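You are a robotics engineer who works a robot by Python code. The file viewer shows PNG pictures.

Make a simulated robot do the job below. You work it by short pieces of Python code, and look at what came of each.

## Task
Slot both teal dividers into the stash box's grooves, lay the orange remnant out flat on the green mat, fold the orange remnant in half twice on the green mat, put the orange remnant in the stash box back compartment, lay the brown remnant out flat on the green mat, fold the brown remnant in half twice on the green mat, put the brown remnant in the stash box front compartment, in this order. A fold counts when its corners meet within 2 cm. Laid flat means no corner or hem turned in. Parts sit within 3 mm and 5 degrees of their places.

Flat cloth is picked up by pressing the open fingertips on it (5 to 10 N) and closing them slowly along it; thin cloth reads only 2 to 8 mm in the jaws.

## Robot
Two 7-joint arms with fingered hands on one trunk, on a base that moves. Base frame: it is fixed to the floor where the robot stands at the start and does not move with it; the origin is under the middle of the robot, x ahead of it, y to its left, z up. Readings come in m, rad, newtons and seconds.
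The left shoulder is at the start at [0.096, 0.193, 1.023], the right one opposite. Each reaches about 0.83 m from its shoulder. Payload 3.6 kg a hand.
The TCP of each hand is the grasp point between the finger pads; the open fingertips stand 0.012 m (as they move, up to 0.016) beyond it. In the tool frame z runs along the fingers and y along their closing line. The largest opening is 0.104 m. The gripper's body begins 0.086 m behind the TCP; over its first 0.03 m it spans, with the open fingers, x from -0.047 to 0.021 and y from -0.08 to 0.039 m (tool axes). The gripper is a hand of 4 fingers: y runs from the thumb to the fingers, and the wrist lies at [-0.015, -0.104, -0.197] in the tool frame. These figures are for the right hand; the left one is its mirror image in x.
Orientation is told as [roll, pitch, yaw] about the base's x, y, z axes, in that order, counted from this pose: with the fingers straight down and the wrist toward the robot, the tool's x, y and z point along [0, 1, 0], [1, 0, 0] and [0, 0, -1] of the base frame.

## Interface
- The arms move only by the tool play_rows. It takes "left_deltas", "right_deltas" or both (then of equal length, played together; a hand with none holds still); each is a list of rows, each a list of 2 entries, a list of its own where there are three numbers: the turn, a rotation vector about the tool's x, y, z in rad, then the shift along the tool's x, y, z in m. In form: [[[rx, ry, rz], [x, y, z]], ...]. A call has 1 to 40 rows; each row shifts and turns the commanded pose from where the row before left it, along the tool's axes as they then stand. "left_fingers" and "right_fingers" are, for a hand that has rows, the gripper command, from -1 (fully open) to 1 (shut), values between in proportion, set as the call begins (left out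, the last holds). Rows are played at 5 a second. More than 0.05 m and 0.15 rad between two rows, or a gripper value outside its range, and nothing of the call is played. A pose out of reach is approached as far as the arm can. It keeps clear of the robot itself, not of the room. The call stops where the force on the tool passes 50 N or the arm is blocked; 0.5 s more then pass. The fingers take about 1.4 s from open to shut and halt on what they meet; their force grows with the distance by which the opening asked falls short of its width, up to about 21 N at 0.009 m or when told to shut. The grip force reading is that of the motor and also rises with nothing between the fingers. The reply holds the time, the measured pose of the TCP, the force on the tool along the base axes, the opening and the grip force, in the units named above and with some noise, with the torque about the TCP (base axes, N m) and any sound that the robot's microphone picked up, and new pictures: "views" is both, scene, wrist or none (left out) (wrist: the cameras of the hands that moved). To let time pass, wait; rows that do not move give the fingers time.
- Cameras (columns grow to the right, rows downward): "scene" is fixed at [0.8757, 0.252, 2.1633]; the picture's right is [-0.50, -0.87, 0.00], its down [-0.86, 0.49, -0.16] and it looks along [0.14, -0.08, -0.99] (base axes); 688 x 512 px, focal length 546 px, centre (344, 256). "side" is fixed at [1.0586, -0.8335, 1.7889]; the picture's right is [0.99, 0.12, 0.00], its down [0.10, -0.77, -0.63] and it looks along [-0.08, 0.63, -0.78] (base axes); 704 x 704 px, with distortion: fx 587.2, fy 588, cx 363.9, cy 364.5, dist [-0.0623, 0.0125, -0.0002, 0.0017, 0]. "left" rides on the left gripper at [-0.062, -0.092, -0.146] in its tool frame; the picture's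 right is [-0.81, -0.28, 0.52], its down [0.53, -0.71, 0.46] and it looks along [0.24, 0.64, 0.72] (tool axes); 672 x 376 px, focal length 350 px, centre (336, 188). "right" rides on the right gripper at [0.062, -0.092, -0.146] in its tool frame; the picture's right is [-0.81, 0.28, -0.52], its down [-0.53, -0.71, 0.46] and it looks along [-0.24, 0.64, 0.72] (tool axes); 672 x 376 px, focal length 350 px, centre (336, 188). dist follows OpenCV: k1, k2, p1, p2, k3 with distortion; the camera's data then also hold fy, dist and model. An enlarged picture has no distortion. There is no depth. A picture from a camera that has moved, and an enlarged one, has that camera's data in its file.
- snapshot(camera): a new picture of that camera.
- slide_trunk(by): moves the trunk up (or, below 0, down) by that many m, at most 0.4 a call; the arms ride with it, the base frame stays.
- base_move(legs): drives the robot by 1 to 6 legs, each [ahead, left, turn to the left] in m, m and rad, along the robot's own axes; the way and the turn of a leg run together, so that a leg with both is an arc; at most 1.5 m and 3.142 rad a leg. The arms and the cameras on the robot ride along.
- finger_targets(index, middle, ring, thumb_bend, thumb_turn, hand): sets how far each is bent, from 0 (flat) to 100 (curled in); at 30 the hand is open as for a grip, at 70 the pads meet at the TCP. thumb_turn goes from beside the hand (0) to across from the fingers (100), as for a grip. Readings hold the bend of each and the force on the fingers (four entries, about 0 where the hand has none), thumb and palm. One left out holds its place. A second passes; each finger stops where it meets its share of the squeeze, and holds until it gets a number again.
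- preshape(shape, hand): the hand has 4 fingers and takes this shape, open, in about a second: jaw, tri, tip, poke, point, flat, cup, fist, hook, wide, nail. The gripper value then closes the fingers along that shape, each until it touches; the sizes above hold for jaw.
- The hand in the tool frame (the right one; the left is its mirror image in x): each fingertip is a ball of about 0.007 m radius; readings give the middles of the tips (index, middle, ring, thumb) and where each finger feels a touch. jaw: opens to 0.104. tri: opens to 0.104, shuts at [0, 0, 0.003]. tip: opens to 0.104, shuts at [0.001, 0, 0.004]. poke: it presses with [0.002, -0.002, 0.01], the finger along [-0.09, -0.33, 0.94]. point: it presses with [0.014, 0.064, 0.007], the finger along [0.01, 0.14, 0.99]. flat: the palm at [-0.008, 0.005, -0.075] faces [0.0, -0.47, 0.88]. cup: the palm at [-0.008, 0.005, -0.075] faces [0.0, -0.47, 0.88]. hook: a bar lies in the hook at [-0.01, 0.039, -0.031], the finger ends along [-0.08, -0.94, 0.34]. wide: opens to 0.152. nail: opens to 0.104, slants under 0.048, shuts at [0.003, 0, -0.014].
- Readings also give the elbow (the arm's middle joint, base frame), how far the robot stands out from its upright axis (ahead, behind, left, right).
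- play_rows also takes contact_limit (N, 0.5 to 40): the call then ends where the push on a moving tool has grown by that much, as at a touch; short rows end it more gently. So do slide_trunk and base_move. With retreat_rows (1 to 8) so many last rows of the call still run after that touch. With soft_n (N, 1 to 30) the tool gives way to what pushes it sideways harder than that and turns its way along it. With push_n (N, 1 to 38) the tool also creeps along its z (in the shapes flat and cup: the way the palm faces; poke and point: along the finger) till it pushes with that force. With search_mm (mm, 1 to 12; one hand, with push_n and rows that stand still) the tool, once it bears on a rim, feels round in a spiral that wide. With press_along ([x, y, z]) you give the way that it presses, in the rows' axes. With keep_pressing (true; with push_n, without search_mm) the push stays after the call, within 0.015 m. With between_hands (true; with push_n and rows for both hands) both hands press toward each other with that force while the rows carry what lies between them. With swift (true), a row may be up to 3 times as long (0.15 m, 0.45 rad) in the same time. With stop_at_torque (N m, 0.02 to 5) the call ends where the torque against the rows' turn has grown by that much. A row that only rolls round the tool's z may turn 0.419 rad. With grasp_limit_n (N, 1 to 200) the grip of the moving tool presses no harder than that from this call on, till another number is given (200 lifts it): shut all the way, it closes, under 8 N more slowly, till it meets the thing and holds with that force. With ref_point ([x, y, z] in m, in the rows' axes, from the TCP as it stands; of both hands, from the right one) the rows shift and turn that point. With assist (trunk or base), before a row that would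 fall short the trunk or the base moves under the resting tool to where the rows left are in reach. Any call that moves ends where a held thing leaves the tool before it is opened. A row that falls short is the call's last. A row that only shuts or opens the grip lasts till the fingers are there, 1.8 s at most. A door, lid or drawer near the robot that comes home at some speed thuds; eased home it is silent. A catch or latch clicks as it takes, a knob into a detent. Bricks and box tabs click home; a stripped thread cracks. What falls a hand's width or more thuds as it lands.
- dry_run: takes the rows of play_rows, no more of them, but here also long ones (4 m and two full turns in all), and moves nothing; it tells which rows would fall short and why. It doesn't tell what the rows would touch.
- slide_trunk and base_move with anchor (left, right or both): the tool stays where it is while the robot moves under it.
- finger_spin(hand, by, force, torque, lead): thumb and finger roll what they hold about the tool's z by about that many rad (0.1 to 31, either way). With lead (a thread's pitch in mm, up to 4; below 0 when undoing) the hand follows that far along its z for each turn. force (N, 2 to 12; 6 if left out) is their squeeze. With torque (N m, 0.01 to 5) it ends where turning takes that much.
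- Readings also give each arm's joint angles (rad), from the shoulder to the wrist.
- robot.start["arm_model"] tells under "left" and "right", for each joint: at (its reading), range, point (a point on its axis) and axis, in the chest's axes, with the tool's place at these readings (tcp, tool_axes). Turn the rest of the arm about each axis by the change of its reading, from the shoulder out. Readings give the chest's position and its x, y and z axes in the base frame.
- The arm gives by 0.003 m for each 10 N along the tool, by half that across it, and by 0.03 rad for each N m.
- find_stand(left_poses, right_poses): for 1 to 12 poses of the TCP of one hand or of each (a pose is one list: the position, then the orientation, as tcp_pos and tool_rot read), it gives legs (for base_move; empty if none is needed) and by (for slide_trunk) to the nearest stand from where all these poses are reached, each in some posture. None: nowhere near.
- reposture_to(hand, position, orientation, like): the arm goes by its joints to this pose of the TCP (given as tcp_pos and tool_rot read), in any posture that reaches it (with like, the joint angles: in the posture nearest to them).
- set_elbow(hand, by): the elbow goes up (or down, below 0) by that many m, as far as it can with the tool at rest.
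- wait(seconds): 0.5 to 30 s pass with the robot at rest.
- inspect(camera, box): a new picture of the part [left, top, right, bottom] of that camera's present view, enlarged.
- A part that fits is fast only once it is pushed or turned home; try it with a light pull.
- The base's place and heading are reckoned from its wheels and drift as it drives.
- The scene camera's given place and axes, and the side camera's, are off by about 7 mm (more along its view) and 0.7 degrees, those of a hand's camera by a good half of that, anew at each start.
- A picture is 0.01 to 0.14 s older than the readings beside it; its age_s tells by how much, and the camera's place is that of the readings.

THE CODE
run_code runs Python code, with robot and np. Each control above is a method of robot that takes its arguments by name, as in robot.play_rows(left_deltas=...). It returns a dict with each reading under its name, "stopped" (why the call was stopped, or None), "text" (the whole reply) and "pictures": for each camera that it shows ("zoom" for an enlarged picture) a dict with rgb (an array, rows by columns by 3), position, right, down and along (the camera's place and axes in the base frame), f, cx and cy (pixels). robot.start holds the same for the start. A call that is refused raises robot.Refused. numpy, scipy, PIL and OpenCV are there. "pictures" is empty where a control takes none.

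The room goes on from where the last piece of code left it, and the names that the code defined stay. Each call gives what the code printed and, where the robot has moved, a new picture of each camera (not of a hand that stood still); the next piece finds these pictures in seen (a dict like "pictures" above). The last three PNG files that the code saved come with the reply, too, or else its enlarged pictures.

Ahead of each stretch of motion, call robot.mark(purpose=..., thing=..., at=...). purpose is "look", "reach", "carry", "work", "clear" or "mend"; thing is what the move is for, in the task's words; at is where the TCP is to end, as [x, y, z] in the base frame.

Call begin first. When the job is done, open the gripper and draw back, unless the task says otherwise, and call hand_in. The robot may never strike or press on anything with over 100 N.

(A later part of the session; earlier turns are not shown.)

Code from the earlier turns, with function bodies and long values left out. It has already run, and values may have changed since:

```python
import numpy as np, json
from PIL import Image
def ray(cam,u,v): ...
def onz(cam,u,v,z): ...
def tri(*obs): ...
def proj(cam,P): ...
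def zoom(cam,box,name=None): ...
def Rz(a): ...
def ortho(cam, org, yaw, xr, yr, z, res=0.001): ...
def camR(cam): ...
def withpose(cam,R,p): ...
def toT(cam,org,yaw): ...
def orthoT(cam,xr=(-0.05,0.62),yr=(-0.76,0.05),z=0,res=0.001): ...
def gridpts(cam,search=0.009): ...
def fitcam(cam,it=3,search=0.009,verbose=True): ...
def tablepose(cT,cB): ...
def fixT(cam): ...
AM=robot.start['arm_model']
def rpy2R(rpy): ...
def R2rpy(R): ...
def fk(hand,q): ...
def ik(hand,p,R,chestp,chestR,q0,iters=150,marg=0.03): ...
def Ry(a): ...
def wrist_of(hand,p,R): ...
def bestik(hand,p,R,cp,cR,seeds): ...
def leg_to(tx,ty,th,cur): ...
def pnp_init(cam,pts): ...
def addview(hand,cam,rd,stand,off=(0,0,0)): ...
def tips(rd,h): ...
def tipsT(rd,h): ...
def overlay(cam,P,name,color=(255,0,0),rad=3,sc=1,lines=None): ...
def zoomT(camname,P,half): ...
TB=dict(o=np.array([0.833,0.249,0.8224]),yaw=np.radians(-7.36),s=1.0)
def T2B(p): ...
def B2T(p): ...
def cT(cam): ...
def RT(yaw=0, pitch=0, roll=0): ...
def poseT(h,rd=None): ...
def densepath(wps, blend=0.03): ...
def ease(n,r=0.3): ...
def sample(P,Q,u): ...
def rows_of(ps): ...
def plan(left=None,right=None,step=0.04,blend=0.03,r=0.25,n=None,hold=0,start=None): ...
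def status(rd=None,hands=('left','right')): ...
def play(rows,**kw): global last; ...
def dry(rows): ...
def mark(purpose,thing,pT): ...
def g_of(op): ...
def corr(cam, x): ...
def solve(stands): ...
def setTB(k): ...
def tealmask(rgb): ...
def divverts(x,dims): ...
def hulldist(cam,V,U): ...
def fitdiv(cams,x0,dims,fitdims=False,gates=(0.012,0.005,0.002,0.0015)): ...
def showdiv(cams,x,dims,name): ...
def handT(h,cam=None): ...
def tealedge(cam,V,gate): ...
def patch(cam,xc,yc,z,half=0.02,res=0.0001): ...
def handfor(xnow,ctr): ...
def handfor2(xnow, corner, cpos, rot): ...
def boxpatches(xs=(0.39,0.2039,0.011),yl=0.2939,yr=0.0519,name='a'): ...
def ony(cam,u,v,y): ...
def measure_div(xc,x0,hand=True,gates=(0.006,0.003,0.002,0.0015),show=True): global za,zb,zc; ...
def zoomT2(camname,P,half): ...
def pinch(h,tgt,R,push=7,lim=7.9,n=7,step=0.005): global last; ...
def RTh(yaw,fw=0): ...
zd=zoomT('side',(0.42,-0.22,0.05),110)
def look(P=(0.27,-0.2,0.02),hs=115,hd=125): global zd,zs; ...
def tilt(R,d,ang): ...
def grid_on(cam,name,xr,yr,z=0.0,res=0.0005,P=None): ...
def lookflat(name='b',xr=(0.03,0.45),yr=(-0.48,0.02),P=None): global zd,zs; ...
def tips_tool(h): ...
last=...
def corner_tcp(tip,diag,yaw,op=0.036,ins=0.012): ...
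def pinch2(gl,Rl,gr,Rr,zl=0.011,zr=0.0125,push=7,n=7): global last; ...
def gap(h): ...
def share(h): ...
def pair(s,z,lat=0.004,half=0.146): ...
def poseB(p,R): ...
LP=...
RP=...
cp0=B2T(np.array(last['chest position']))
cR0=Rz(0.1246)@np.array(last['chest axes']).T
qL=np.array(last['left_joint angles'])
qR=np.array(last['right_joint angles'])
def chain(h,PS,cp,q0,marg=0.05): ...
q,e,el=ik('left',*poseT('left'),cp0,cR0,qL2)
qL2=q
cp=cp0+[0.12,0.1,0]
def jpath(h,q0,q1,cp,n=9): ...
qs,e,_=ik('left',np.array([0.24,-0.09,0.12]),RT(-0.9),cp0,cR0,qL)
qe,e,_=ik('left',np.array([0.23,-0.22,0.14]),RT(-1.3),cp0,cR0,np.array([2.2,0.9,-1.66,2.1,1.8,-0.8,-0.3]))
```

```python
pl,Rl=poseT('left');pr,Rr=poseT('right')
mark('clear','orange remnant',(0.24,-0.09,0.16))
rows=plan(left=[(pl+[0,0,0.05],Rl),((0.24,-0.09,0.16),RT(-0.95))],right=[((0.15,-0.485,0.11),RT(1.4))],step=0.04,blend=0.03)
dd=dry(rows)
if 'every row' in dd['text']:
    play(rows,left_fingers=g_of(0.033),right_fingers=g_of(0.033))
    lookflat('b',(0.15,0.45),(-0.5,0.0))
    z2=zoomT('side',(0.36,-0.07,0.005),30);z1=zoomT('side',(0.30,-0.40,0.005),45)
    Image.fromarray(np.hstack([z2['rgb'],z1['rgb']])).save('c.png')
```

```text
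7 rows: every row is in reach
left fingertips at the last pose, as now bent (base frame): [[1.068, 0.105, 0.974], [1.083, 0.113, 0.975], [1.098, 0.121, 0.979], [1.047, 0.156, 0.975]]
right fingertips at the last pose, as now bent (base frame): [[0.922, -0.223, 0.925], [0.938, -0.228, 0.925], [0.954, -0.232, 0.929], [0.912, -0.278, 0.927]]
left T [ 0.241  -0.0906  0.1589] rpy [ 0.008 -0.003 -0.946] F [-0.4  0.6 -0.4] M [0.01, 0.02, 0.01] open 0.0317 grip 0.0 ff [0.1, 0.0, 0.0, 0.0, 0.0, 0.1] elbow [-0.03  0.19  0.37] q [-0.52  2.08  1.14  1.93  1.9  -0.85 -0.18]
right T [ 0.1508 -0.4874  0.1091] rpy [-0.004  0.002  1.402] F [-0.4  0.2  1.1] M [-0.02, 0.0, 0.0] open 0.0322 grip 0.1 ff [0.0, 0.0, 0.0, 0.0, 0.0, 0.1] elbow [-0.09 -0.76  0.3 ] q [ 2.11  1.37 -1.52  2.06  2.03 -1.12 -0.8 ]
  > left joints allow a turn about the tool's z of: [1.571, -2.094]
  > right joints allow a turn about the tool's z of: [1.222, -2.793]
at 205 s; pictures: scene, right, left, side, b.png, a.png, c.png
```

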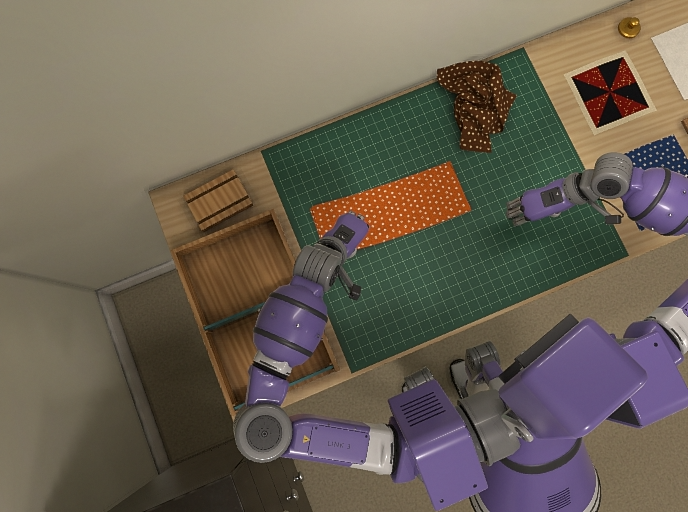

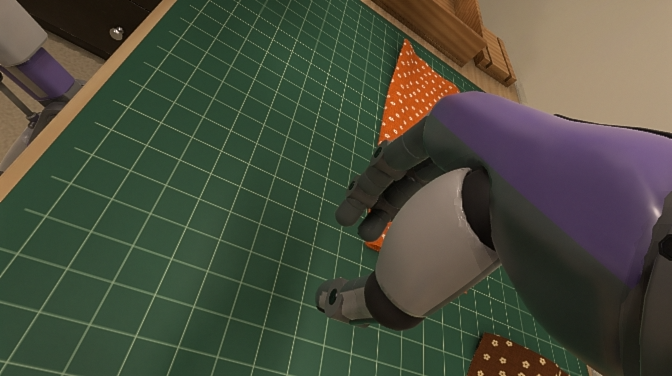

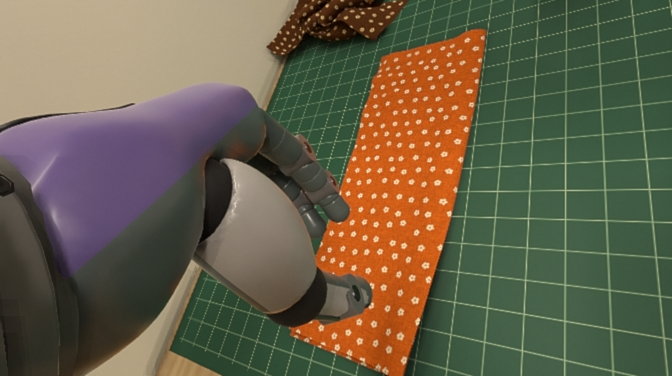

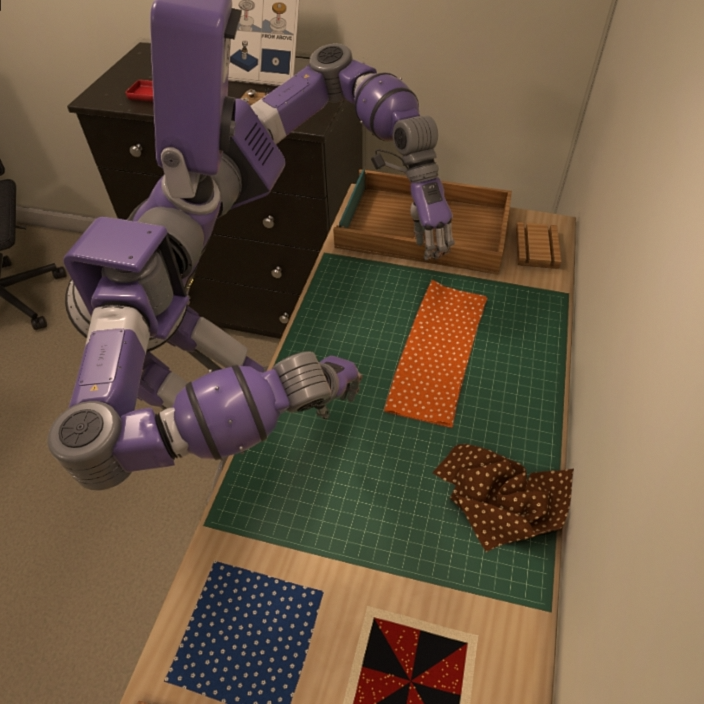

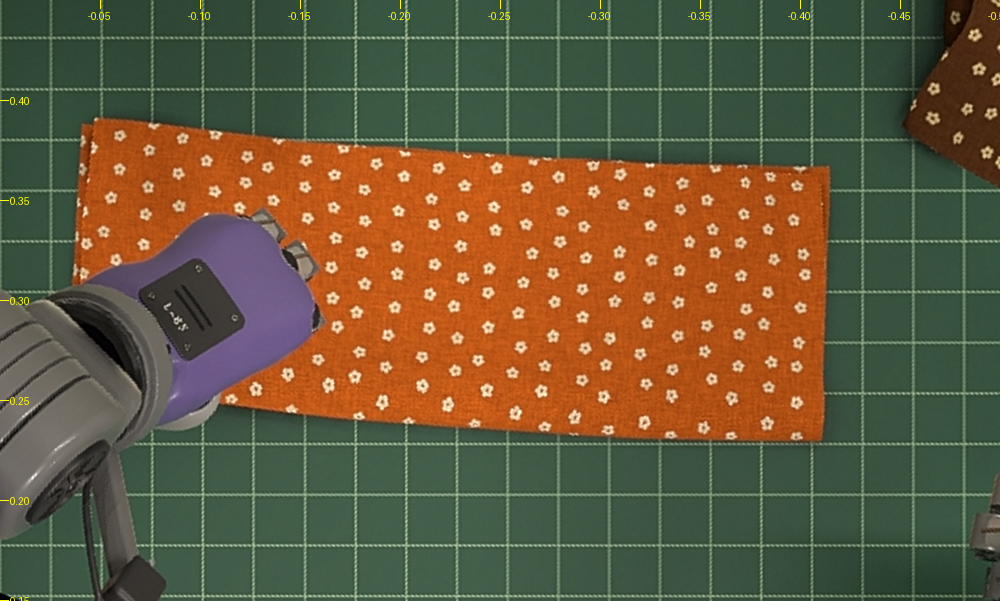

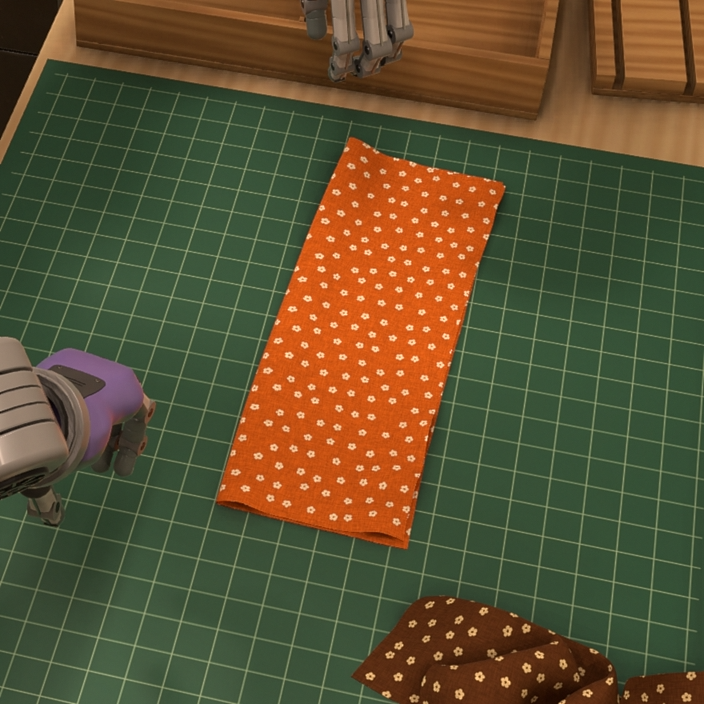

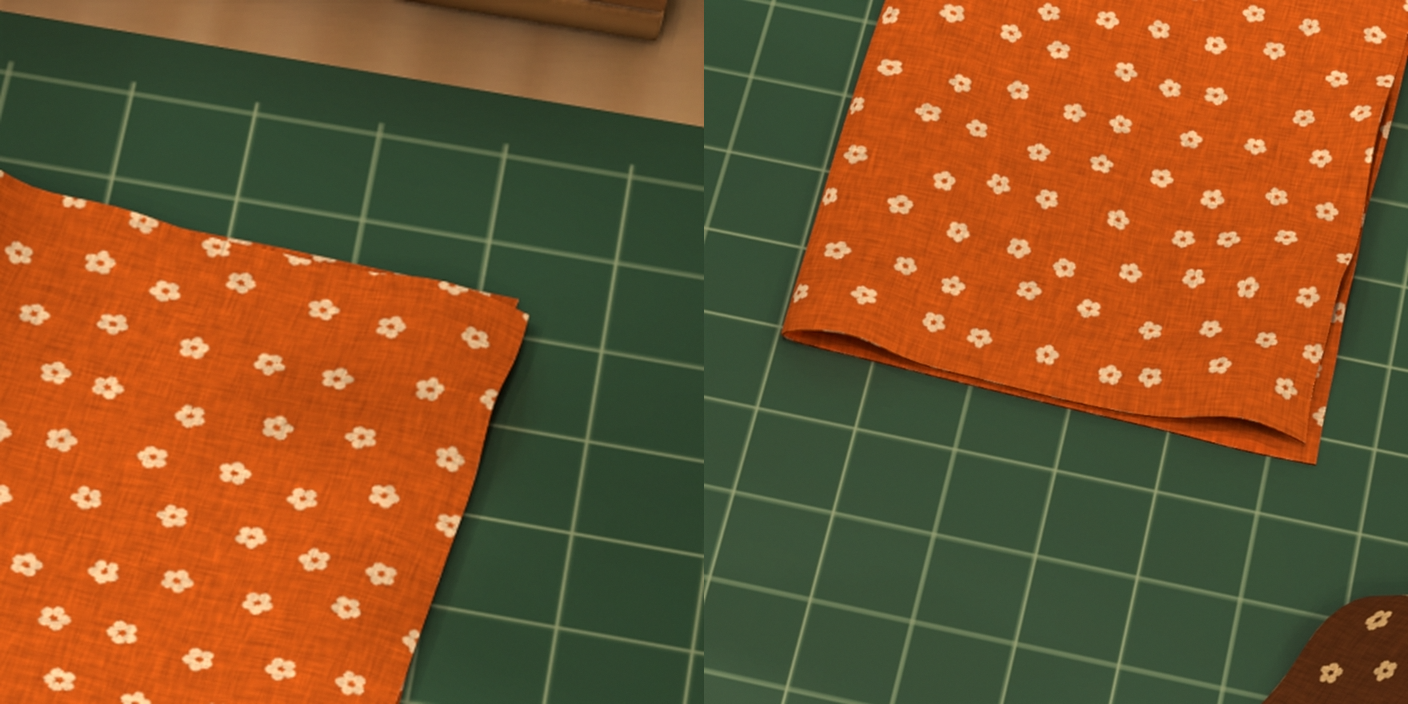

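```python
pE=np.array([0.236,-0.27,0.16]);RE=RT(-1.45)
qe,e,_=ik('left',pE,RE,cp0,cR0,qe);print(qe.round(2),e)
jpath('left',np.array(last['left_joint angles']),qe,cp0,7)
pb=poseB(pE,RE)
mark('reach','orange remnant',pE)
try:
    last=robot.reposture_to(hand='left',position=pb[:3],orientation=pb[3:],like=[float(v) for v in qe]);status()
except robot.Refused as ex: print('refused',ex)
```

```text
[ 2.28  0.59 -1.6   1.7   1.95 -1.01 -0.41] 3.0318141341040685e-05
0.0 tcp [ 0.24 -0.09  0.16] z [ 0.01  0.   -1.  ] elbow [-0.03  0.19  0.37] wrist [0.19 0.   0.36]
0.17 tcp [0.24 0.04 0.18] z [ 0.05 -0.   -1.  ] elbow [-0.11  0.23  0.37] wrist [0.15 0.12 0.37]
0.33 tcp [0.22 0.09 0.15] z [ 0.07 -0.18 -0.98] elbow [-0.16  0.24  0.31] wrist [0.12 0.19 0.33]
0.5 tcp [0.23 0.04 0.12] z [ 0.05 -0.39 -0.92] elbow [-0.14  0.23  0.23] wrist [0.14 0.18 0.27]
0.67 tcp [ 0.26 -0.09  0.12] z [-0.04 -0.48 -0.87] elbow [-0.06  0.2   0.2 ] wrist [0.2  0.09 0.26]
0.83 tcp [ 0.25 -0.21  0.15] z [-0.11 -0.35 -0.93] elbow [0.03 0.14 0.24] wrist [ 0.24 -0.04  0.3 ]
1.0 tcp [ 0.24 -0.27  0.16] z [ 0.  0. -1.] elbow [0.08 0.08 0.34] wrist [ 0.24 -0.16  0.36]
left T [ 0.2356 -0.2696  0.1605] rpy [ 0.002 -0.003 -1.452] F [-0.2 -0.3  0.3] M [0.01, -0.01, 0.02] open 0.0317 grip 0.0 ff [0.0, 0.0, 0.0, 0.0, 0.0, 0.0] elbow [0.08 0.07 0.38] q [-0.67  2.58  1.29  1.7   2.15 -0.86 -0.51]
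right T [ 0.1506 -0.4878  0.1092] rpy [0.001 0.001 1.401] F [-0.6 -0.5 -0.3] M [-0.02, 0.0, 0.01] open 0.0322 grip 0.2 ff [0.1, 0.0, 0.0, 0.0, 0.1, 0.0] elbow [-0.09 -0.75  0.3 ] q [ 2.12  1.37 -1.52  2.06  2.03 -1.13 -0.8 ]
at 211 s; pictures: scene, left, side
```

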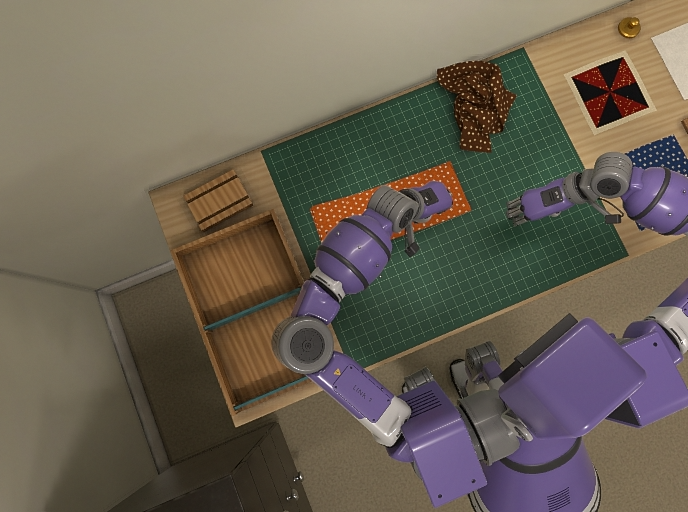

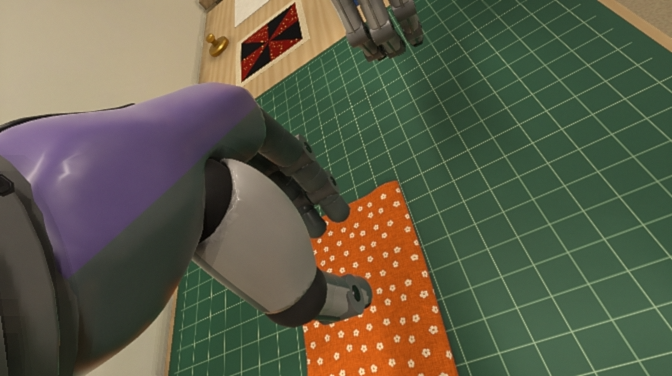

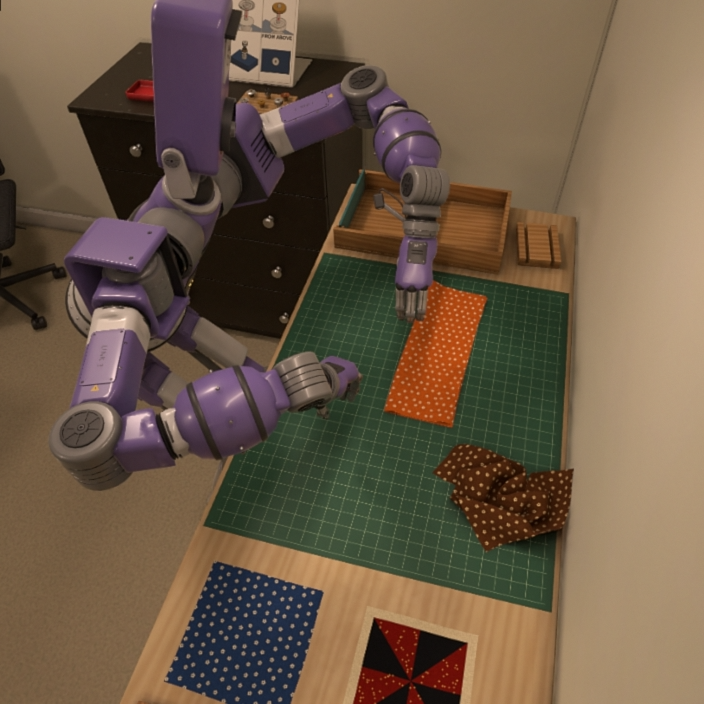

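```python
print(last['text'][:600]); print(last['text'][-700:]); print(last['stopped'])
print(AM['left'])
```

```text
t: 211.3
left_tcp_pos: [1.0325, -0.0459, 0.9809]
left_tool_rot: [0.002, -0.003, -1.577]
left_force: [-0.2, -0.3, 0.3]
left_moment: [0.01, -0.01, 0.02]
left_opening: 0.0317
left_gripper_force: 0.0
left_shape: jaw
left_bend: [57.0, 57.0, 57.0, 58.0, 100.0]
left_finger forces: [0.0, 0.0, 0.0, 0.0, 0.0, 0.0]
left_fingertips: [[-0.006, 0.0236, 0.0044], [0.0111, 0.0225, 0.0037], [0.0277, 0.024, 0.0005], [-0.0003, -0.0239, 0.0031]]
left_joint angles: [-0.668, 2.58, 1.29, 1.695, 2.155, -0.86, -0.511]
left_elbow: [0.9169, 0.313, 1.2031]
right_tcp_pos: [0.9212, -0.2515, 0.9297]
right_tool_rot: [0.001, 0
.4, -0.3]
right_moment: [-0.02, 0.0, 0.01]
right_opening: 0.0322
right_gripper_force: 0.2
right_shape: jaw
right_bend: [57.0, 58.0, 58.0, 58.0, 100.0]
right_finger forces: [0.1, 0.0, 0.0, 0.0, 0.1, 0.0]
right_fingertips: [[0.0057, 0.0229, 0.0034], [-0.0109, 0.0229, 0.0034], [-0.0271, 0.0239, 0.0004], [0.0004, -0.0245, 0.003]]
right_joint angles: [2.115, 1.367, -1.524, 2.056, 2.033, -1.129, -0.801]
right_elbow: [0.6451, -0.485, 1.1169]
trunk travel left (down, up): [-0.349, 0.188]
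robot x, y, heading: [0.5354, 0.02, -0.124]
stands out: [0.56, 0.274, 0.406, 0.558]
chest position: [0.5963, 0.0174, 1.1262]
chest axes: [[0.8446, -0.1032, -0.5254], [0.1212, 0.9926, 0.0], [0.5215, -0.0637, 0.8508]]
None
{'at': [0.86062, 1.78408, 0.61558, 1.94447, 1.81811, -1.66452, 0.49236], 'range': [[-1.15192, 2.96706], [-0.40143, 2.56563], [-2.56563, 2.56563], [0.03491, 2.51327], [-2.86234, 2.86234], [-2.00713, 2.00713], [-3.00197, 3.00197]], 'point': [[0.02, 0.1246, 0.0], [0.02, 0.1926, 0.0], [0.005, 0.2841, 0.0129], [-0.027, 0.494, 0.0719], [-0.0159, 0.4758, 0.1661], [0.0146, 0.3837, 0.3362], [0.0674, 0.3837, 0.3208]], 'axis': [[0.0, -1.0, 0.0], [0.652, 0.0, 0.7582], [0.1605, -0.9773, -0.138], [0.9815, 0.1729, -0.0824], [-0.1558, 0.4705, -0.8685], [-0.1323, -0.8813, -0.4537], [-0.96, 0.0, 0.28]], 'slides': [False, False, False, False, False, False, False], 'tcp': [0.2163, 0.3687, 0.2407], 'tool_axes': [[0.0, 1.0, 0.0], [0.8013, 0.0, 0.5982], [0.5982, 0.0, -0.8013]]}
at 211 s; pictures: none, as the robot has not moved
```

```python
pE=np.array([0.25,-0.41,0.16]);RE=RT(-1.5)
qe2,e,_=ik('left',pE,RE,cp0,cR0,qe);print(qe2.round(2),e)
print(robot.dry_run(**plan(left=[(pE,RE)]))['text'][:400])
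pb=poseB(pE,RE)
mark('reach','orange remnant',pE)
try:
    last=robot.reposture_to(hand='left',position=pb[:3],orientation=pb[3:],like=[float(v) for v in qe2]);status()
except robot.Refused as ex: print('refused',ex)
```

```text
[ 2.27  0.16 -1.6   1.34  1.94 -0.99 -0.39] 0.00010736467506783591
left hand would fall short: row 1, 2, 3, 4, 5 (row 1: joint 2 at its end (1 is at the shoulder); short by 0.017 m and 0.0 rad; another posture of the arm reaches the last pose; with assist the robot looks for a place from which the rows are in reach)
left fingertips at the last pose, as now bent (base frame): [[1.023, -0.211, 0.976], [1.04, -0.211, 0.976], [1.057, -0.213, 0.98], [1.031, -0.163, 0.
left T [ 0.2497 -0.4086  0.1608] rpy [-0.001  0.002 -1.495] F [-0.5 -0.5  0.4] M [0.01, 0.0, 0.04] open 0.0317 grip 0.1 ff [0.0, 0.1, 0.0, 0.0, 0.1, 0.0] elbow [ 0.12 -0.05  0.34] q [ 2.29  0.15 -1.59  1.34  1.95 -1.   -0.38]
right T [ 0.1507 -0.4878  0.1094] rpy [-0.001  0.001  1.401] F [-0.1 -0.4  0.5] M [0.02, 0.0, 0.0] open 0.0322 grip 0.1 ff [0.0, 0.1, 0.0, 0.1, 0.0, 0.0] elbow [-0.09 -0.76  0.29] q [ 2.14  1.37 -1.53  2.06  2.04 -1.14 -0.8 ]
at 217 s; pictures: scene, left, side
```

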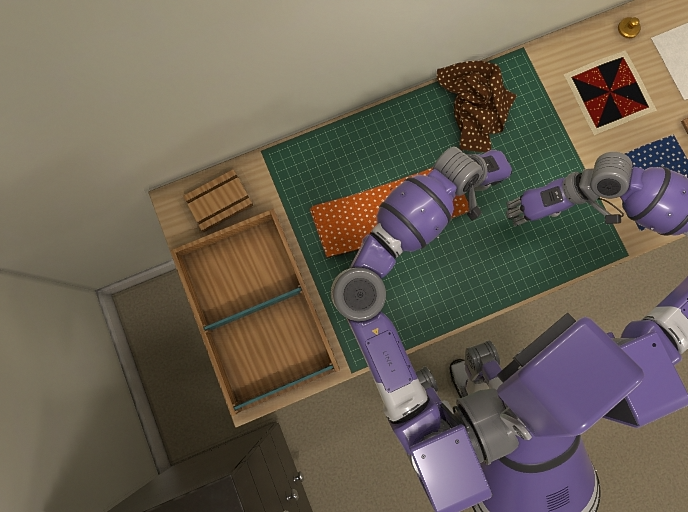

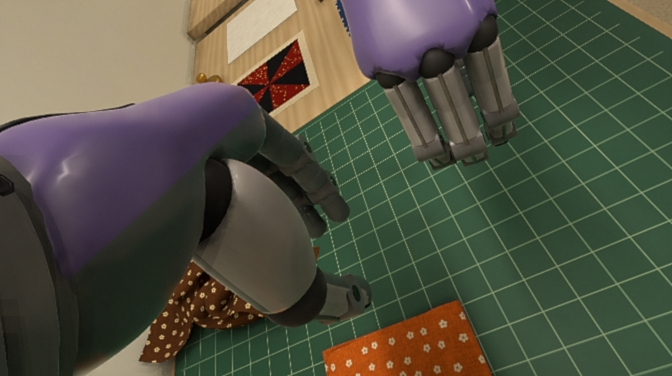

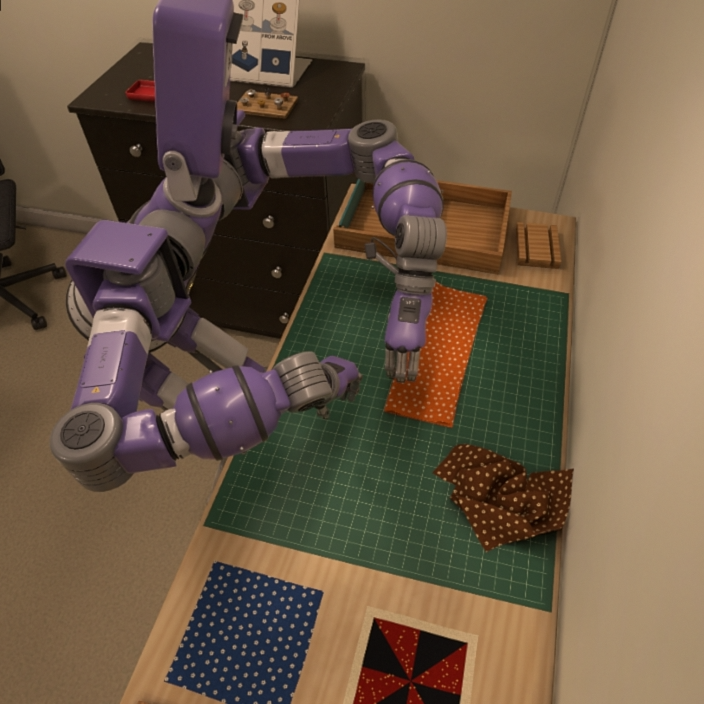

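```python
mark('reach','orange remnant',(0.26,-0.378,0.11))
last=robot.base_move(legs=[[0.11,0.11,0.0]]);status();print(last['robot x, y, heading'],last['stopped'])
cl=robot.snapshot(camera='left')['pictures']['left'];cr=robot.snapshot(camera='right')['pictures']['right']
Image.fromarray(np.vstack([cl['rgb'],cr['rgb']])).save('c.png')
```

```text
left T [ 0.3575 -0.3013  0.1588] rpy [-0.001  0.001 -1.501] F [-0.2 -0.7 -0.1] M [-0.01, -0.02, -0.02] open 0.0317 grip 0.0 ff [0.0, 0.1, 0.1, 0.0, 0.1, 0.1] elbow [0.23 0.06 0.34] q [ 2.29  0.15 -1.59  1.34  1.95 -1.   -0.38]
right T [ 0.256  -0.3786  0.1095] rpy [-0.001  0.001  1.4  ] F [0.3 1.1 0.2] M [0.01, -0.01, 0.02] open 0.0322 grip 0.0 ff [0.0, 0.0, 0.0, 0.1, 0.0, 0.0] elbow [ 0.01 -0.64  0.3 ] q [ 2.14  1.37 -1.53  2.06  2.04 -1.14 -0.8 ]
[0.6519, 0.1169, -0.125] None
at 219 s; pictures: scene, right, left, side, c.png
```

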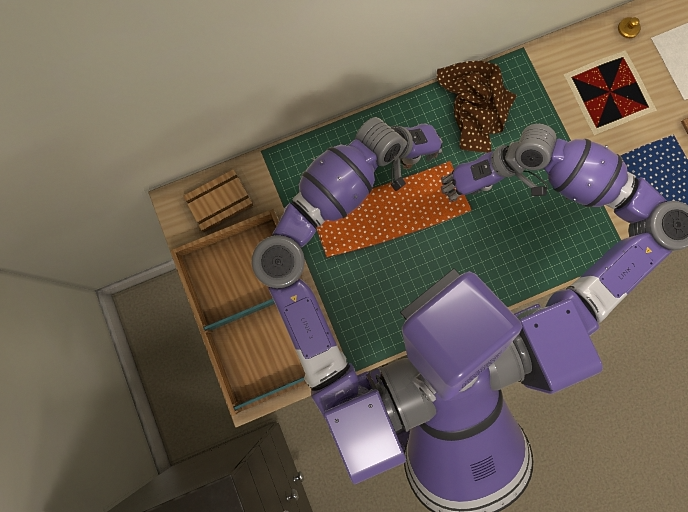

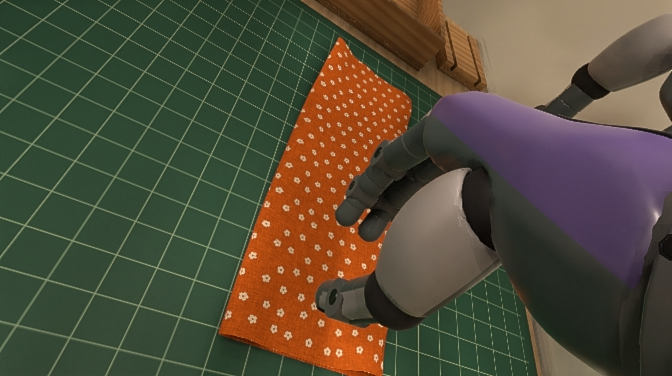

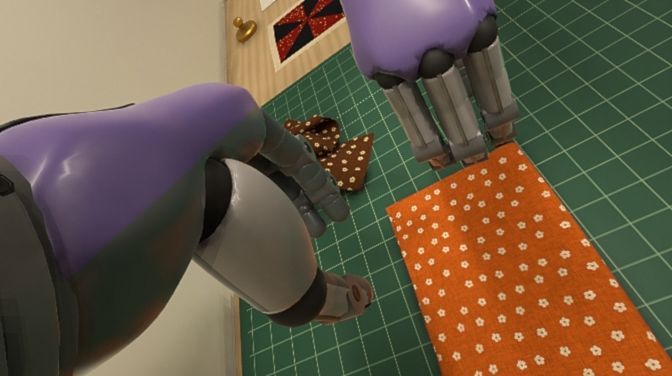

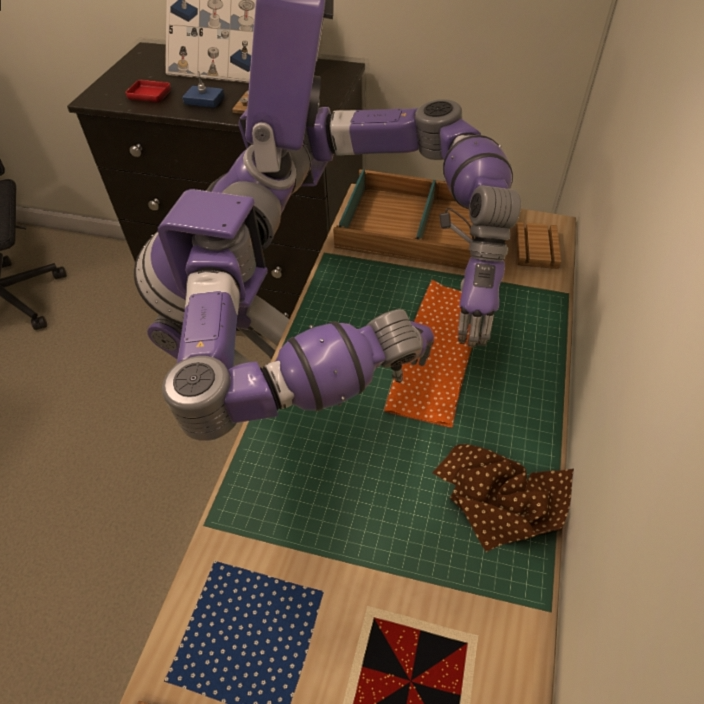

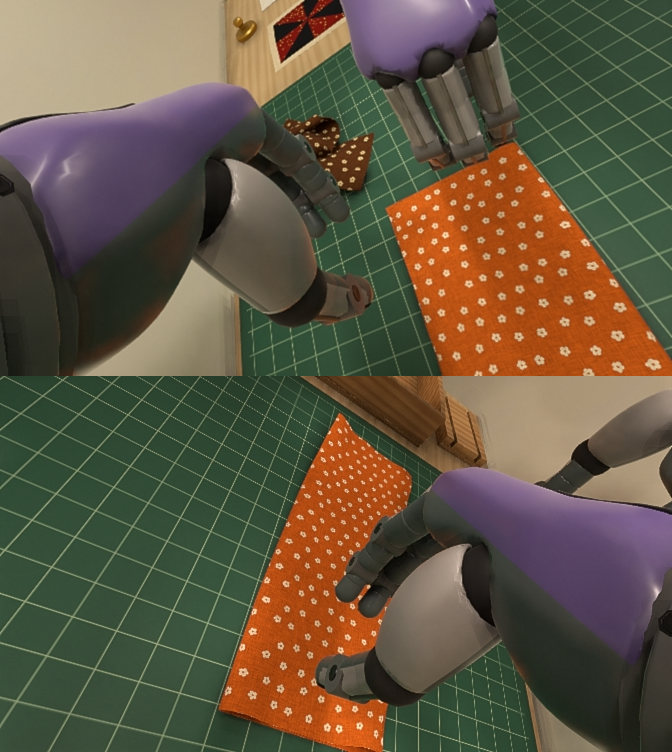

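```python
print(TB)
addview('left',cl,last,3);addview('right',cr,last,3)
HE,sc,stt=solve([1,2,3]);setTB(3);print(stt,sc)
cl=handT('left',cl);cr=handT('right',cr)
print('fold end',onz(cr,220,709-376,0.003),onz(cl,518,142,0.004),'far corner',onz(cl,387,210,0.001))
print(onz(z1,783-704,333,0.003),onz(z1,1316-704,464,0.001),onz(z1,1305-704,443,0.003))
print('left end',onz(zd,351,137,0.01),onz(cr,340,413-376,0.01),onz(z2,518,299,0.001),onz(z2,530,315,0.003))
status()
```

```text
{'o': array([0.8325, 0.2504, 0.8207]), 'yaw': np.float64(-0.12458348106026658), 's': np.float64(0.998301135876481), 'Q': array([[ 0.9922,  0.1243,  0.    ],
       [-0.1243,  0.9922,  0.    ],
       [ 0.    ,  0.    ,  1.    ]])}
n 66 rms px 0.04168790845634199
left table [0.8298 0.2521 0.8258] [ 0.1247  0.3348 -7.4519]
n 107 rms px 0.03679227251330623
right table [0.8397 0.2531 0.8245] [ 0.0683  0.0665 -7.5456]
[-0.5 -0.3  0.6  0.3  1.6 -0.8] [ 0.   0.2  0.4 -0.3  0.6 -0.1] [-0.3  0.2 -0.5  1.   0.5 -0.4] [ 0.3  0.  -0.1 -0.4  0.8 -0.3] [ 0.3 -0.4 -0.1  0.4 -0.8  0.2] [ 0.9 -0.4 -0.2 -0.2  0.7  0.6] [ 0.1  0.1 -0.1  0.2 -0.7  0.6] [-0.7  0.5] [0.  0.1] [-0.5  1.4] [-0.6 -0.1] [-0.1 -0.7] [ 1.7 -0.3] [ 0.4 -1.1] [-0.2  0.7] [-0.3  1.6] [0.1 0.3] [-0.   0.1] [-0.1  0.1] [ 0.1 -0. ] [-0.   0.2] [-0.2  0.5] [-0.2  0.4] [ 0.2 -0.2] [-0.5 -1.2  0.4  0.6  0.7  0.6] [ 0.2 -0.3 -0.8 -2.3  0.3 -0.5] [-0.3] 
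{1: (array([0.8315, 0.2517, 0.8205]), np.float64(-0.12615421327079998)), 2: (array([0.833 , 0.2506, 0.8205]), np.float64(-0.12453277371195721)), 3: (array([0.8316, 0.2503, 0.8205]), np.float64(-0.12720639794120533))} 0.998387057414062
fold end [ 0.231  -0.4101  0.003 ] [ 0.2279 -0.4075  0.004 ] far corner [ 0.3665 -0.4112  0.001 ]
[ 0.2302 -0.4099  0.003 ] [ 0.3673 -0.4147  0.001 ] [ 0.3636 -0.4106  0.003 ]
left end [ 0.2579 -0.0271  0.01  ] [ 0.2608 -0.0221  0.01  ] [ 0.3883 -0.041   0.001 ] [ 0.391 -0.047  0.003]
left T [ 0.3592 -0.3001  0.1589] rpy [-0.001  0.001 -1.499] F [-0.2 -0.7 -0.1] M [-0.01, -0.02, -0.02] open 0.0317 grip 0.0 ff [0.0, 0.1, 0.1, 0.0, 0.1, 0.1] elbow [0.23 0.06 0.34] q [ 2.29  0.15 -1.59  1.34  1.95 -1.   -0.38]
right T [ 0.2578 -0.3777  0.1097] rpy [-0.001  0.001  1.402] F [0.3 1.1 0.2] M [0.01, -0.01, 0.02] open 0.0322 grip 0.0 ff [0.0, 0.0, 0.0, 0.1, 0.0, 0.0] elbow [ 0.02 -0.64  0.3 ] q [ 2.14  1.37 -1.53  2.06  2.04 -1.14 -0.8 ]
at 219 s; pictures: none, as the robot has not moved
```

```python
gL=np.array([0.342,-0.377]);gR=np.array([0.250,-0.3767]);RL=RT(-1.52);RR=RT(1.45)
Lw=[((gL[0],gL[1],0.06),RL),((gL[0],gL[1],0.014),RL)];Rw=[((gR[0],gR[1],0.06),RR),((gR[0],gR[1],0.014),RR)]
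for tl in (0.6,0.45):
    Lf=[((0.344,-0.33,0.06),RL),((0.348,-0.27,0.12),RT(-1.55,0.1)),((0.353,-0.215,0.135),RT(-1.57,0.2)),((0.359,-0.14,0.095),RT(-1.6,0.35)),((0.364,-0.097,0.032),RT(-1.62,0.45))]
    Rf=[((0.252,-0.33,0.06),RR),((0.256,-0.268,0.12),RT(1.43,-0.1)),((0.261,-0.212,0.135),RT(1.41,-0.25)),((0.267,-0.136,0.095),RT(1.38,-tl*0.75)),((0.272,-0.092,0.032),RT(1.36,-tl))]
    dd=dry(plan(left=Lw+Lf,right=Rw+Rf,step=0.045,blend=0.005))
```

```text
15 rows: every row is in reach
left fingertips at the last pose, as now bent (base frame): [[1.17, 0.087, 0.86], [1.187, 0.085, 0.859], [1.204, 0.082, 0.863], [1.183, 0.129, 0.84]]
right fingertips at the last pose, as now bent (base frame): [[1.091, 0.143, 0.836], [1.107, 0.137, 0.836], [1.123, 0.135, 0.839], [1.084, 0.105, 0.864]]
15 rows: every row is in reach
left fingertips at the last pose, as now bent (base frame): [[1.17, 0.087, 0.86], [1.187, 0.085, 0.859], [1.204, 0.082, 0.863], [1.183, 0.129, 0.84]]
right fingertips at the last pose, as now bent (base frame): [[1.092, 0.145, 0.839], [1.108, 0.139, 0.839], [1.124, 0.137, 0.842], [1.083, 0.104, 0.861]]
at 219 s; pictures: scene, side
```

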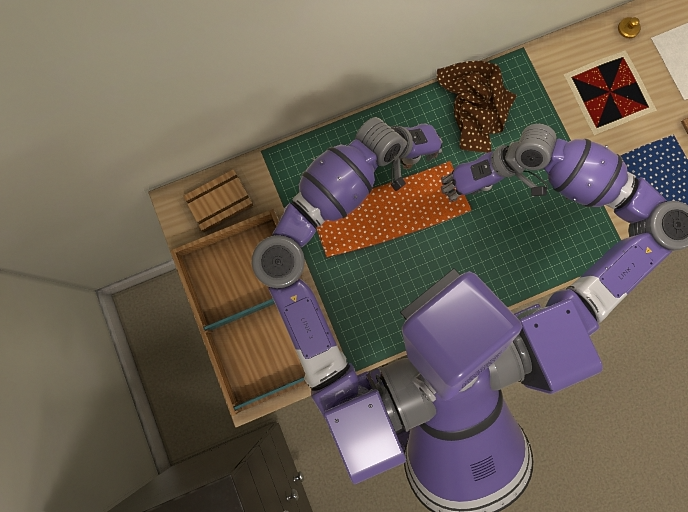

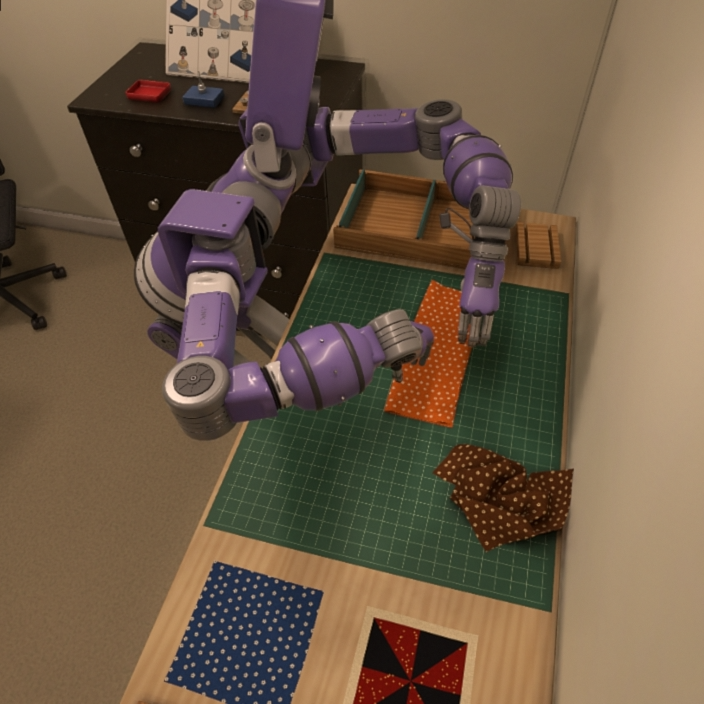

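```python
mark('reach','orange remnant',(gR[0],gR[1],0.013))
rows=plan(left=[((gL[0]+0.003,gL[1]+0.004,0.065),RL),((gL[0],gL[1],0.024),RL)],right=[((gR[0],gR[1],0.06),RR),((gR[0],gR[1],0.025),RR)],step=0.032,blend=0.025)
play(rows)
z1=zoomT('side',(0.30,-0.39,0.005),45);Image.fromarray(z1['rgb']).save('a.png')
cl=handT('left');cr=handT('right')
Image.fromarray(np.vstack([cl['rgb'],cr['rgb']])).resize((1344,1504)).save('c.png')
print(tipsT(last,'left'),tipsT(last,'right'))
```

```text
left T [ 0.3422 -0.3764  0.0248] rpy [-0.001 -0.002 -1.517] F [0.6 0.7 0.2] M [-0.01, -0.01, 0.02] open 0.0317 grip 0.1 ff [0.1, 0.0, 0.0, 0.0, 0.1, 0.0] elbow [ 0.23 -0.01  0.25] q [ 1.98 -0.08 -1.62  1.14  1.69 -0.86 -0.38]
right T [ 0.25   -0.3751  0.0246] rpy [0.    0.001 1.445] F [-0.1 -0.4 -0.2] M [-0.03, 0.03, -0.01] open 0.0322 grip 0.0 ff [0.1, 0.0, 0.1, 0.0, 0.1, 0.1] elbow [ 0.02 -0.64  0.28] q [ 1.94  1.35 -1.61  2.04  1.95 -0.95 -0.95]
  > left joints allow a turn about the tool's z of: [0.524, -1.222]
  > right joints allow a turn about the tool's z of: [1.396, -1.396]
[[ 0.3374 -0.4003  0.0205]
 [ 0.3545 -0.3983  0.0211]
 [ 0.3712 -0.3989  0.0243]
 [ 0.3406 -0.3525  0.0217]] [[ 0.2472 -0.3516  0.0212]
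 [ 0.2637 -0.3537  0.0212]
 [ 0.2799 -0.3547  0.0242]
 [ 0.2465 -0.3994  0.0216]]
at 220 s; pictures: scene, right, left, side, a.png, c.png
```

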